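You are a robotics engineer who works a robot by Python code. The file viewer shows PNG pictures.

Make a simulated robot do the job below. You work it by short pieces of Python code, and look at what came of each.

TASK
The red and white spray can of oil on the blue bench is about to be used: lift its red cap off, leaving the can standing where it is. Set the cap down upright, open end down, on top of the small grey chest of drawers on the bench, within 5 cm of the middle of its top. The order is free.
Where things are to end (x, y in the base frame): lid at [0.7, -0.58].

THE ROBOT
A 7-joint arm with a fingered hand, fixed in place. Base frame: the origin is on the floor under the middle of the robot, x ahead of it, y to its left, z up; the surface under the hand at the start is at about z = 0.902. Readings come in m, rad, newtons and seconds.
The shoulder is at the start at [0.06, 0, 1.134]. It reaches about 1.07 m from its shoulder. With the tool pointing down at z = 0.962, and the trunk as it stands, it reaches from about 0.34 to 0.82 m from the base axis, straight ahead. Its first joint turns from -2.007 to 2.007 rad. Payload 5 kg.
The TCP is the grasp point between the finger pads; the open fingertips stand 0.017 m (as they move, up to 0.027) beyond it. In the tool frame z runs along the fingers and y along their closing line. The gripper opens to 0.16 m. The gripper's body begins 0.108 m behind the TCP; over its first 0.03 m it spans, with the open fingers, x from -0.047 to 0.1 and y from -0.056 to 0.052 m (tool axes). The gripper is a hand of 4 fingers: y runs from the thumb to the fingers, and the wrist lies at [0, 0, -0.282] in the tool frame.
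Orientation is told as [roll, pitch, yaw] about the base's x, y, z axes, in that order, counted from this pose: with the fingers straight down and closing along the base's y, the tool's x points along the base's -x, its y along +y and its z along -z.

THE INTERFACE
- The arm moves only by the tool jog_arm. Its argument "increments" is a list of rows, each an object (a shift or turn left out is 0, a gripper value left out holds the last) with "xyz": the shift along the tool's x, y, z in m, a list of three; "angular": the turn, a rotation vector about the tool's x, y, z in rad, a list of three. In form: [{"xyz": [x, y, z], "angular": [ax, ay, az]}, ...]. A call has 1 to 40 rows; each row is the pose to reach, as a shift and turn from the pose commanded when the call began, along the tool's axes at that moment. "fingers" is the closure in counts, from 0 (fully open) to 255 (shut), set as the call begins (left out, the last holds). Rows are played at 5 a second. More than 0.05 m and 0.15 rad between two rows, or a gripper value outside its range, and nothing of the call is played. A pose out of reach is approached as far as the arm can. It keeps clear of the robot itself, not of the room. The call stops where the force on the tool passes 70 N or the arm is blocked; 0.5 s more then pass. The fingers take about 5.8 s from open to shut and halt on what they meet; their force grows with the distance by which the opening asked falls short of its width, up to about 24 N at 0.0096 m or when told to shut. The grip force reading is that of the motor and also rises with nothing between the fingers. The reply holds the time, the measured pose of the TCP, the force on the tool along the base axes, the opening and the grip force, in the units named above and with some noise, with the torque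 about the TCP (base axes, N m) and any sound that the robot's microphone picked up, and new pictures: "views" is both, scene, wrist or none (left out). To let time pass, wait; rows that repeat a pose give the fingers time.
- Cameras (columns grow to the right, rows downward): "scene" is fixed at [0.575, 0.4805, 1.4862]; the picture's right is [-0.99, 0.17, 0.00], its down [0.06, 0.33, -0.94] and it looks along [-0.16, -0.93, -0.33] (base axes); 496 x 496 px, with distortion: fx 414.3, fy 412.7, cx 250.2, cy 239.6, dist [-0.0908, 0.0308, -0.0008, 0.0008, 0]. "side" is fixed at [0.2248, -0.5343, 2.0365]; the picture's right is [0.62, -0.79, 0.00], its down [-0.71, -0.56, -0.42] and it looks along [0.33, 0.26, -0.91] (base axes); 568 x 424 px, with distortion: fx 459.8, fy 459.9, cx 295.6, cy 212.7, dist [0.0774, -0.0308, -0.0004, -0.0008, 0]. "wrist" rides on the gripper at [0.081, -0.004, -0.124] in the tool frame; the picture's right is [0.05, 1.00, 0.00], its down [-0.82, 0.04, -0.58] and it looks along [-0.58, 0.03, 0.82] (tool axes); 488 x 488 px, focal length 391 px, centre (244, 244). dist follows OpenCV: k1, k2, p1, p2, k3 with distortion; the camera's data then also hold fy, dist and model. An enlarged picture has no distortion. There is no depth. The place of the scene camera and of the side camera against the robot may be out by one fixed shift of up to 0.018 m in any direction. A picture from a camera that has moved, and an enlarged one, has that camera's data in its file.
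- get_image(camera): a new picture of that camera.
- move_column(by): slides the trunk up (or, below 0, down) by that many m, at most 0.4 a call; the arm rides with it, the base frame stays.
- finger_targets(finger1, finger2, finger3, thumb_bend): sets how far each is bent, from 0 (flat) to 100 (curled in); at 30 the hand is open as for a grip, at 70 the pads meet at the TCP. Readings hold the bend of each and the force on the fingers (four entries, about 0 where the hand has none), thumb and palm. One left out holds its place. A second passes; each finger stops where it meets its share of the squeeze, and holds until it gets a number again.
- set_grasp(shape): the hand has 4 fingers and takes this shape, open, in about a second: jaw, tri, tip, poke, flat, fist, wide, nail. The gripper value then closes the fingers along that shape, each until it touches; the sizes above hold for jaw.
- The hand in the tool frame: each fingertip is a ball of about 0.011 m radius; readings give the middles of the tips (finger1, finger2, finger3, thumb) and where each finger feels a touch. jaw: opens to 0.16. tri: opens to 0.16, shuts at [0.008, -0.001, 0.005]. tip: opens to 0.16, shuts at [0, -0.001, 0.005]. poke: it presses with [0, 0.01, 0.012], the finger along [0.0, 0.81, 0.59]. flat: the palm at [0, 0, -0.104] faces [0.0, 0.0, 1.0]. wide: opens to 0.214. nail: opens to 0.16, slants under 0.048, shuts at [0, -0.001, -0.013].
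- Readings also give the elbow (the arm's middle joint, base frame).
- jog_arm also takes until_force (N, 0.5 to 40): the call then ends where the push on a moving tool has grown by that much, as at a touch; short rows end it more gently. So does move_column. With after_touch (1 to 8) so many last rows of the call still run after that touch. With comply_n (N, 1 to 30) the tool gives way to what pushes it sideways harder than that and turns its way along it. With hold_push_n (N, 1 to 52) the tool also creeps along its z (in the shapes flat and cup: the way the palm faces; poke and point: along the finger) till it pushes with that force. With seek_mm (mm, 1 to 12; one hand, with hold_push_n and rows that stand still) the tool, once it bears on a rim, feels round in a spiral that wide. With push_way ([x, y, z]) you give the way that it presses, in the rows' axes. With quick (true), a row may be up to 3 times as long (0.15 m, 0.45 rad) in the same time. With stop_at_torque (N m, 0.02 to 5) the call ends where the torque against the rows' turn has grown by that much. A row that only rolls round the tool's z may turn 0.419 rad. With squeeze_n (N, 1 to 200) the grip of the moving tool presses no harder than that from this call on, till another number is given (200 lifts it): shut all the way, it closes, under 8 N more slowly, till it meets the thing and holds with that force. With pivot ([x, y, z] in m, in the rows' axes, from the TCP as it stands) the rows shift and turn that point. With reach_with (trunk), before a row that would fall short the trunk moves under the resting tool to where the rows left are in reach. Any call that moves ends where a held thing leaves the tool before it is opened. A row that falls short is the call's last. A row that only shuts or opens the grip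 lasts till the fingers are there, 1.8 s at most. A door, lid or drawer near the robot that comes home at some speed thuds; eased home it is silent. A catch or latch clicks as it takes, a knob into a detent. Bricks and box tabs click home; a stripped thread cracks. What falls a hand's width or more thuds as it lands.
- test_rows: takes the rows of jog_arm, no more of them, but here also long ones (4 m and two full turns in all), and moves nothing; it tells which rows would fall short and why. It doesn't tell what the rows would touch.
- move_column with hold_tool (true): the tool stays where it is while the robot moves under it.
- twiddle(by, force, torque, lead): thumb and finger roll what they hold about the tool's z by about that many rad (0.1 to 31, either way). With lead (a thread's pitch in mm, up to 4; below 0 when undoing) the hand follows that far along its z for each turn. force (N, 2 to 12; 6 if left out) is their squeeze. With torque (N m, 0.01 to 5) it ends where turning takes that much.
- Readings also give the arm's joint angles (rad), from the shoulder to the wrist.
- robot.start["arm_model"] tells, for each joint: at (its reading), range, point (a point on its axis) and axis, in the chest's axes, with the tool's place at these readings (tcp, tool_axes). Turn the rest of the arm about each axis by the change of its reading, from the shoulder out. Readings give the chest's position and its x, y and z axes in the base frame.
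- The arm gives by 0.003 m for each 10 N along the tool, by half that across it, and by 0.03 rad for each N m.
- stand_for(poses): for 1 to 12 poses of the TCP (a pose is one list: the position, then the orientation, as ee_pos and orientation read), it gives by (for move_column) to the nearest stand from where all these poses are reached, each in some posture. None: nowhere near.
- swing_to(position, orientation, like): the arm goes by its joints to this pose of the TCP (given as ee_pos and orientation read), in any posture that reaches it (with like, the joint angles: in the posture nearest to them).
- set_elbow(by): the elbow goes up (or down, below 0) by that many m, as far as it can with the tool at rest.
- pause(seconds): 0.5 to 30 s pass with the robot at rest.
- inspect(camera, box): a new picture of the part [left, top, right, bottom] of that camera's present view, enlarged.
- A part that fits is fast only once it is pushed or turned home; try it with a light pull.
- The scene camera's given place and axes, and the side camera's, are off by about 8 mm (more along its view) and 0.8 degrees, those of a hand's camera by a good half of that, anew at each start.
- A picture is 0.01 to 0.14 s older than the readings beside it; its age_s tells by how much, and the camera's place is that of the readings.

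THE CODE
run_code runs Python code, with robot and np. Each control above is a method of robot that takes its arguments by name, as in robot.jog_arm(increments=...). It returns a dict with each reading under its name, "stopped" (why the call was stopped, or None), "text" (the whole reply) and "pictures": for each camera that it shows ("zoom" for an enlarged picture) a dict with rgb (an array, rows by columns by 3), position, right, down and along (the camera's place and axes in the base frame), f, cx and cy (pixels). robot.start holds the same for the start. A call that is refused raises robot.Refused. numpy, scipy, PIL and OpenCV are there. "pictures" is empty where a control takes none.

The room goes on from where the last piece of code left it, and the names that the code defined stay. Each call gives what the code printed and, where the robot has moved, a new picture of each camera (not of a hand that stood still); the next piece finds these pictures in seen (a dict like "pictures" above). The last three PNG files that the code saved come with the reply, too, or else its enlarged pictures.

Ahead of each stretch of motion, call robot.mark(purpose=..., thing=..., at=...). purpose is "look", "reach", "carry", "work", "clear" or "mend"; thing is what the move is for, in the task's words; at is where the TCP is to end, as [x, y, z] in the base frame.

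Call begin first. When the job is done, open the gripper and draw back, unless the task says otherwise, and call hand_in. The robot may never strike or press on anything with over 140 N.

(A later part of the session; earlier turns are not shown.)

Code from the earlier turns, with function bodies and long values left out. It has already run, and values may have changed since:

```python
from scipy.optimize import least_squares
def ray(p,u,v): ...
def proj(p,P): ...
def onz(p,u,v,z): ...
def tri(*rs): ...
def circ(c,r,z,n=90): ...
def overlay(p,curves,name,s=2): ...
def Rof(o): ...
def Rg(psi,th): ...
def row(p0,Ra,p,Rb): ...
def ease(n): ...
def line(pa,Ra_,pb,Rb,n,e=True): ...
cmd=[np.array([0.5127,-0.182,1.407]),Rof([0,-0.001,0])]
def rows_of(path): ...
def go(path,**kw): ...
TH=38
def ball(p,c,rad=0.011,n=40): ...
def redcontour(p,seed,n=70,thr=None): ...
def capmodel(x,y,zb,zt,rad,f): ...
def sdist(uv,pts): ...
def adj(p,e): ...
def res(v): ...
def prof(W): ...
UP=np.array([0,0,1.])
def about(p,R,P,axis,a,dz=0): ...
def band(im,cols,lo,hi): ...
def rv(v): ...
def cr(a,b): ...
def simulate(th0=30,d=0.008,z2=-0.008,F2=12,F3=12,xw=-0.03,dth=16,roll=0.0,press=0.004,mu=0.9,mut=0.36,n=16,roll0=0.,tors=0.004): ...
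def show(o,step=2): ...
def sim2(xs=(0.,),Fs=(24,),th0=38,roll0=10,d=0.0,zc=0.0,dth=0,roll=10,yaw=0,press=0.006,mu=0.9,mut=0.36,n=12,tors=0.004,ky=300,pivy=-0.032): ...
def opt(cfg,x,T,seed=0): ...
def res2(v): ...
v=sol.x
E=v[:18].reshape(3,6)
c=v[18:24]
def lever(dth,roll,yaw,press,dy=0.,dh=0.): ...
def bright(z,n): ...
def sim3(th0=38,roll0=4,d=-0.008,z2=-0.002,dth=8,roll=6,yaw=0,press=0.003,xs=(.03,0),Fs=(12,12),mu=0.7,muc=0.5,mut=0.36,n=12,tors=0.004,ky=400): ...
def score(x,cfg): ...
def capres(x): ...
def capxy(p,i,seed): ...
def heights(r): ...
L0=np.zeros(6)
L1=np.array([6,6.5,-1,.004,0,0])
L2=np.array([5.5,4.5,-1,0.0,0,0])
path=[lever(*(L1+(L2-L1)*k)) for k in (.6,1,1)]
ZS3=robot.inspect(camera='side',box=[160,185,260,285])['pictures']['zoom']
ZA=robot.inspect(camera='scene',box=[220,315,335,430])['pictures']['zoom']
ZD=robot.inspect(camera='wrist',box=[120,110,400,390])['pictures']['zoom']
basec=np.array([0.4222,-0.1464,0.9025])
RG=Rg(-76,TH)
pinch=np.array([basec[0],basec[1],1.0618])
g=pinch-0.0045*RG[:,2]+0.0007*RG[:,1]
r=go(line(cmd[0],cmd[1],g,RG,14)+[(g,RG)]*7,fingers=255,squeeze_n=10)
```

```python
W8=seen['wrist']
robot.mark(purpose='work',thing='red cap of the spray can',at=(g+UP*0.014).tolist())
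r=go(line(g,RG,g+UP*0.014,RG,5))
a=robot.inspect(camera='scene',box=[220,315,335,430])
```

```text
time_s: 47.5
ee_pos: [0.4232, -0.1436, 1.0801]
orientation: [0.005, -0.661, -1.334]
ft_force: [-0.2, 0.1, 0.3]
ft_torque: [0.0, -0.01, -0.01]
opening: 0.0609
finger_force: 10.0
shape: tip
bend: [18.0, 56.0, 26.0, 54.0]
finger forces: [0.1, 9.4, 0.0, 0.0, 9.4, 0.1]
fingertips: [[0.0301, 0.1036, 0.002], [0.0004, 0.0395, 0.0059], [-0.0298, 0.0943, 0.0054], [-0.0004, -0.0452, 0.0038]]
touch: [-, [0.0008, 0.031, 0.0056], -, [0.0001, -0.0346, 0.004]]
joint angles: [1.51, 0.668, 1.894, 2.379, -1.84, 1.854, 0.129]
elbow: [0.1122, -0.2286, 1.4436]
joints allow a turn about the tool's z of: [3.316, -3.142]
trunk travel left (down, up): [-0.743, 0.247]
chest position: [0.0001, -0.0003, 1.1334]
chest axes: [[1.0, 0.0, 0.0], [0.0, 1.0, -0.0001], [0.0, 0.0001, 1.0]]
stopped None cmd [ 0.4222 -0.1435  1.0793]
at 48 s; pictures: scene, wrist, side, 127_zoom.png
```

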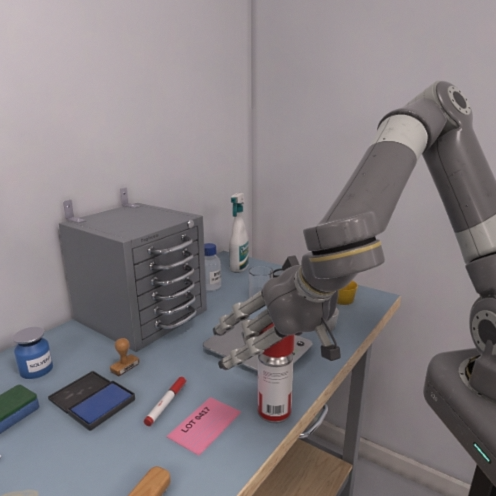

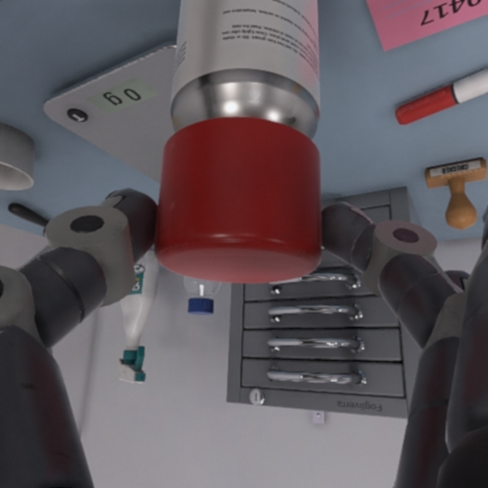

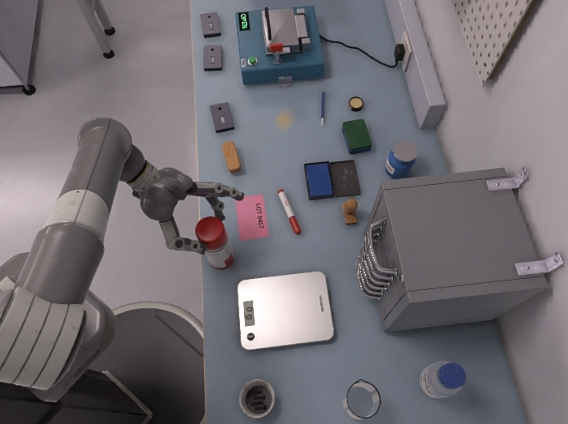

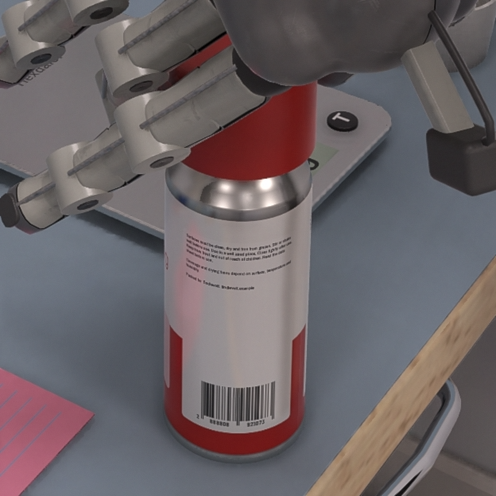

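```python
RP=Rg(-48,TH)
ztop=1.180
place=np.array([0.701,-0.578,ztop+(1.0618-1.0325)])-0.0045*RP[:,2]+0.0015*RP[:,1]
A=cmd[0].copy();P0=A+UP*0.04;P1=P0+UP*0.15;P3=place+UP*0.016;P2=P3+np.array([-.05,.075,.085])
t=np.linspace(0,1,300)[:,None]
C=np.vstack([A+(P0-A)*np.linspace(0,1,30,endpoint=False)[:,None],(1-t)**3*P0+3*t*(1-t)**2*P1+3*t*t*(1-t)*P2+t**3*P3])
s=np.r_[0,np.cumsum(np.linalg.norm(np.diff(C,axis=0),axis=1))]
path=[]
for k in ease(24):
    p=np.array([np.interp(k*s[-1],s,C[:,i]) for i in range(3)])
    w=np.linalg.norm((p-A)[:2])/np.linalg.norm((P3-A)[:2])
    path.append((p,Rg(-76+28*w,TH)))
print(np.array([p for p,_ in path])[::2])
tr=robot.test_rows(increments=rows_of(path+[(place-UP*.006,RP)]))['text'];print(tr)
if tr.startswith('every row'):
    robot.mark(purpose='carry',thing='red cap of the spray can',at=place.tolist())
    r=go(path)
    ZA=robot.inspect(camera='scene',box=[50,130,210,290])['pictures']['zoom']
    ZS3=robot.inspect(camera='side',box=[345,150,568,345])['pictures']['zoom']
```

```text
[[ 0.4222 -0.1435  1.0825]
 [ 0.4222 -0.1435  1.1061]
 [ 0.4253 -0.1483  1.1485]
 [ 0.4445 -0.1784  1.1938]
 [ 0.4767 -0.2285  1.2284]
 [ 0.5154 -0.2889  1.2519]
 [ 0.5567 -0.3532  1.266 ]
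 [ 0.5975 -0.4166  1.2715]
 [ 0.6349 -0.4746  1.2688]
 [ 0.6661 -0.5228  1.2589]
 [ 0.6881 -0.5566  1.244 ]
 [ 0.699  -0.573   1.231 ]]
every row is in reach
fingertips at the last pose, as now bent (base frame): [[0.762, -0.489, 1.187], [0.732, -0.552, 1.202], [0.789, -0.531, 1.221], [0.669, -0.607, 1.204]]
time_s: 52.6
ee_pos: [0.7007, -0.5741, 1.2275]
orientation: [0.002, -0.661, -0.844]
ft_force: [0.3, -0.2, 0.3]
ft_torque: [0.0, 0.01, -0.02]
opening: 0.0609
finger_force: 9.8
shape: tip
bend: [18.0, 56.0, 26.0, 54.0]
finger forces: [0.0, 9.5, 0.1, 0.0, 9.4, 0.0]
fingertips: [[0.0301, 0.1036, 0.002], [0.0004, 0.0395, 0.0059], [-0.0298, 0.0943, 0.0054], [-0.0004, -0.0452, 0.0038]]
touch: [-, [0.0004, 0.0314, 0.0068], -, [0.0, -0.0349, 0.0036]]
joint angles: [1.101, 1.056, 1.433, 0.717, -1.871, 1.52, -1.525]
elbow: [0.2506, -0.286, 1.3165]
joints allow a turn about the tool's z of: [4.712, -1.396]
trunk travel left (down, up): [-0.743, 0.247]
chest position: [0.0003, -0.0005, 1.1332]
chest axes: [[1.0, 0.0, -0.0002], [0.0, 1.0, 0.0001], [0.0002, -0.0001, 1.0]]
stopped None cmd [ 0.7003 -0.5749  1.2288]
at 53 s; pictures: scene, wrist, side, 131_zoom.png, 132_zoom.png
```

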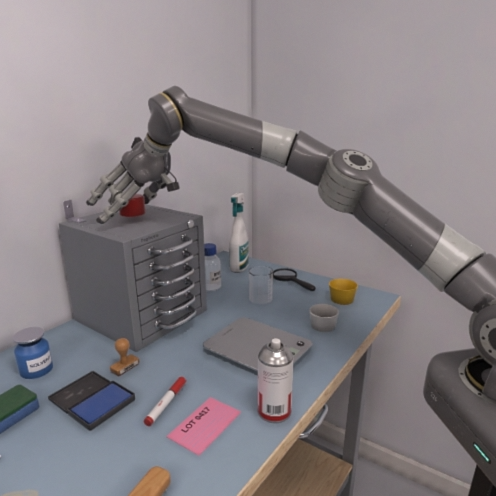

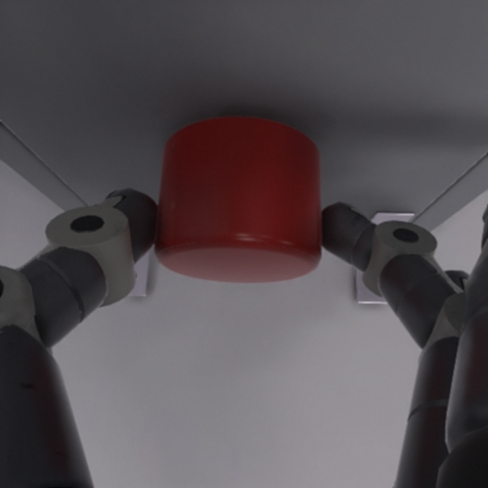

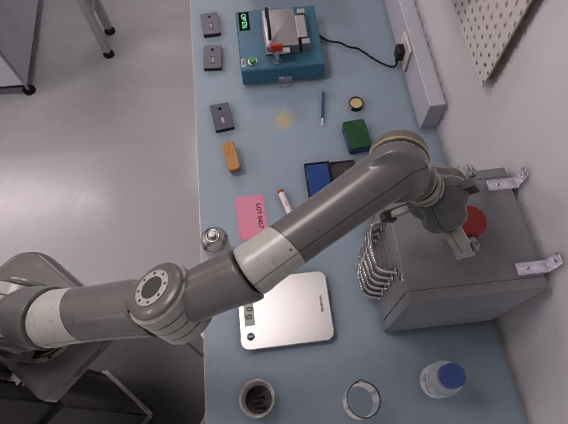

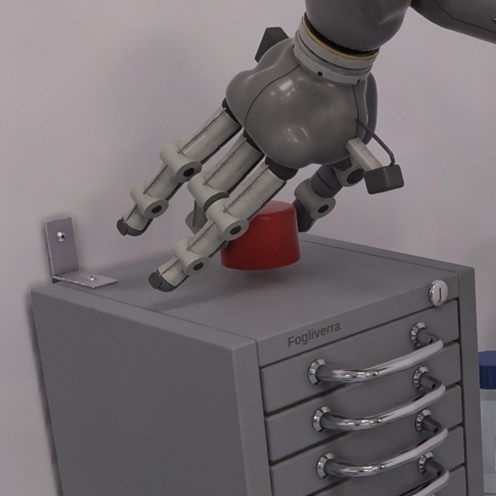

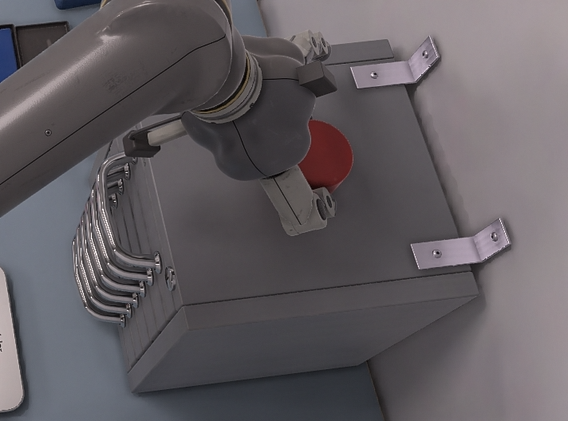

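```python
HP=np.cross(RP[:,1],UP);RP2=rv(np.radians(1.3)*HP)@RP
zs=[1.225,1.221,1.218,1.2165,1.2155,1.2145,1.2135,1.2125,1.2115,1.2105]
path=[(np.array([place[0],place[1],z]),rv(np.radians(1.3)*HP*min(1,(i+1)/3))@RP) for i,z in enumerate(zs)]
robot.mark(purpose='carry',thing='red cap of the spray can',at=place.tolist())
r=go(path,until_force=2)
ZA=robot.inspect(camera='scene',box=[85,165,175,255])['pictures']['zoom']
```

```text
time_s: 55.0
ee_pos: [0.7009, -0.5742, 1.213]
orientation: [0.032, -0.664, -0.86]
ft_force: [-0.2, 0.0, 1.6]
ft_torque: [-0.06, 0.0, 0.01]
opening: 0.0607
finger_force: 9.4
shape: tip
bend: [18.0, 56.0, 26.0, 54.0]
finger forces: [0.0, 9.7, 0.0, 0.0, 9.5, 0.1]
fingertips: [[0.0301, 0.1036, 0.002], [0.0004, 0.0395, 0.0059], [-0.0298, 0.0943, 0.0054], [-0.0004, -0.0452, 0.0038]]
touch: [-, [0.0003, 0.0307, 0.0061], -, [0.0004, -0.0349, 0.004]]
joint angles: [1.141, 1.07, 1.447, 0.782, -1.857, 1.478, -1.47]
elbow: [0.2371, -0.2932, 1.3125]
joints allow a turn about the tool's z of: [4.538, -1.396]
trunk travel left (down, up): [-0.742, 0.248]
chest position: [0.0001, -0.0005, 1.1332]
chest axes: [[1.0, 0.0, 0.0], [0.0, 1.0, 0.0001], [0.0, -0.0001, 1.0]]
stopped in row 10: the force on the tool changed by as much as was asked; the commanded pose now lies on the row's line, as far along as the tool got
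stopped stopped in row 10: the force on the tool changed by as much as was asked; the commanded pose now lies on the row's line, as far along as the tool got cmd [ 0.7009 -0.5742  1.213 ]
at 55 s; pictures: scene, wrist, side, 135_zoom.png
```

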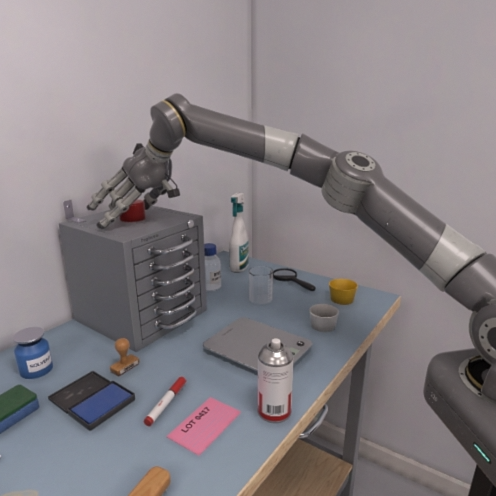

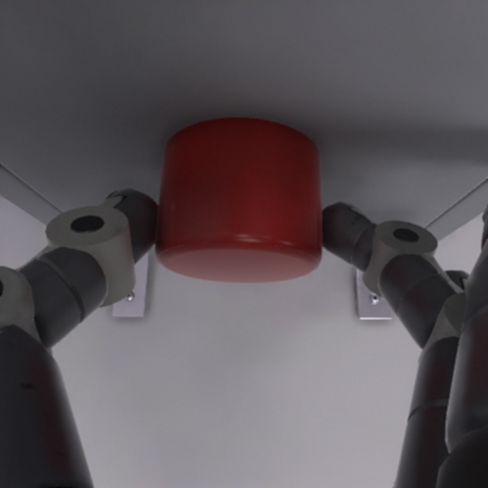

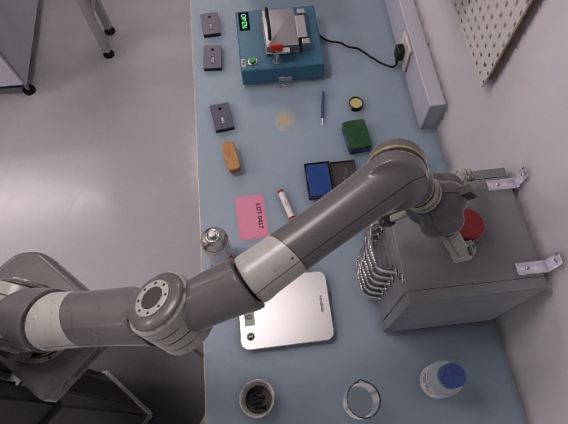

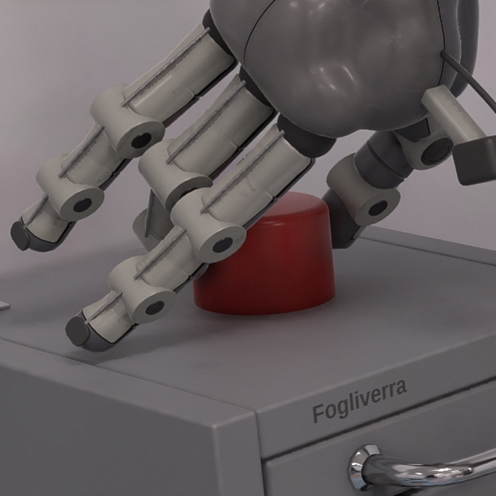

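```python
back=cmd[0]-0.17*cmd[1][:,2]
path=[(cmd[0],cmd[1])]*4+line(cmd[0],cmd[1],back,cmd[1],12)
tr=robot.test_rows(increments=rows_of(path))['text'];print(tr)
if tr.startswith('every row'):
    robot.mark(purpose='clear',thing='red cap of the spray can',at=back.tolist())
    r=go(path,fingers=0)
    ZA=robot.inspect(camera='scene',box=[85,165,175,255])['pictures']['zoom']
    ZS3=robot.inspect(camera='side',box=[345,150,568,345])['pictures']['zoom']
    ZB=robot.inspect(camera='scene',box=[220,315,335,430])['pictures']['zoom']
```

```text
every row is in reach
fingertips at the last pose, as now bent (base frame): [[0.69, -0.413, 1.33], [0.66, -0.476, 1.344], [0.717, -0.456, 1.364], [0.597, -0.531, 1.343]]
time_s: 60.1
ee_pos: [0.6287, -0.5003, 1.3476]
orientation: [0.033, -0.665, -0.861]
ft_force: [-0.5, 0.3, 0.2]
ft_torque: [0.02, -0.04, 0.01]
opening: 0.16
finger_force: 0.0
shape: tip
bend: [2.0, 30.0, 1.0, 28.0]
finger forces: [0.0, 0.1, 0.0, 0.0, 0.0, 0.0]
fingertips: [[0.0301, 0.1248, -0.0156], [-0.0006, 0.0911, 0.0066], [-0.0297, 0.1251, -0.0154], [-0.0008, -0.093, 0.0043]]
joint angles: [1.312, 0.806, 1.527, 0.958, -1.733, 1.653, -1.489]
elbow: [0.1725, -0.2633, 1.4024]
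joints allow a turn about the tool's z of: [4.538, -1.396]
trunk travel left (down, up): [-0.742, 0.248]
chest position: [0.0001, -0.0006, 1.1332]
chest axes: [[1.0, 0.0, 0.0], [0.0, 1.0, 0.0002], [0.0, -0.0002, 1.0]]
stopped None cmd [ 0.6285 -0.4984  1.3468]
at 60 s; pictures: scene, wrist, side, 139_zoom.png, 140_zoom.png, 141_zoom.png
```

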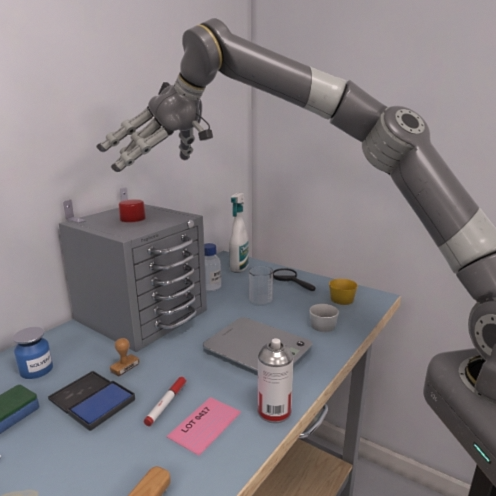

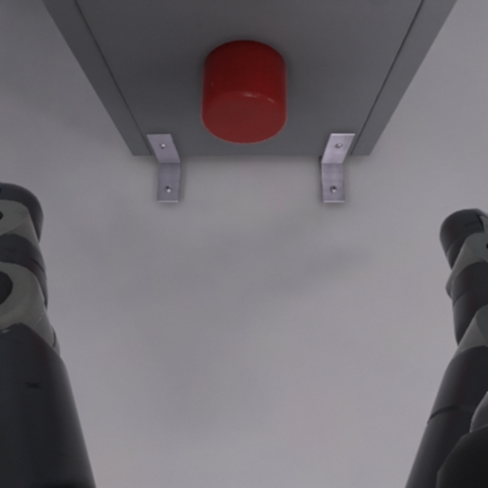

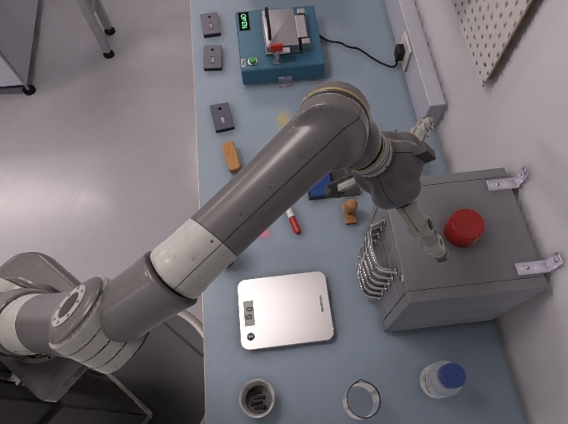

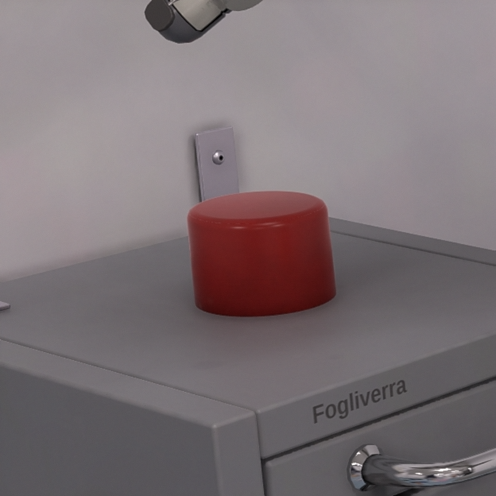

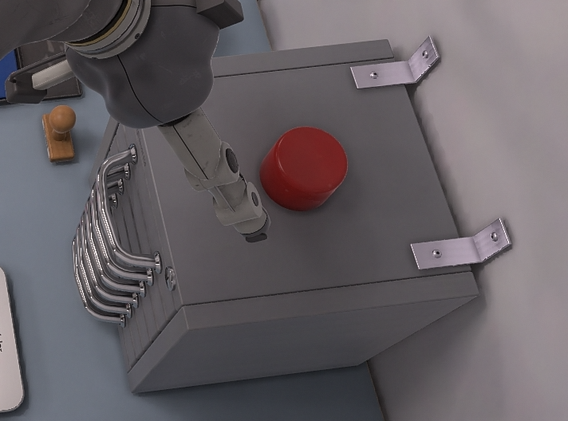

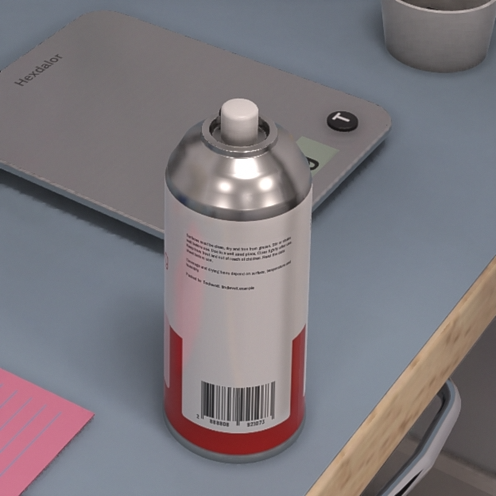

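```python
S=[(adj(ZA,E[0]),redcontour(ZA,(262,265))),(adj(ZS3,E[1]),redcontour(ZS3,(305,170))),(adj(seen['wrist'],E[2]),redcontour(seen['wrist'],(244,80)))]
so=least_squares(lambda x:np.concatenate([sdist(proj(q,capmodel(x[0],x[1],x[2],x[2]+c[3]-c[2],c[4],c[5])),C) for q,C in S]),[.7,-.58,1.18],x_scale=.001,loss='soft_l1')
mid=v[36:48].reshape(4,3).mean(0)
print('cap',so.x,'top middle',mid,'off middle',np.linalg.norm((so.x-mid)[:2]),'off goal',np.linalg.norm(so.x[:2]-[.7,-.58]),'can moved',np.linalg.norm(basec[:2]-c[:2]))
```

```text
cap [ 0.7018 -0.5787  1.1802] top middle [ 0.7043 -0.5764  1.1803] off middle 0.0034553676380871903 off goal 0.0022052079532620013 can moved 0.003366346326797708
at 60 s; pictures: none, as the robot has not moved
```

Request:
hand_in()

```text
Handed in.
```

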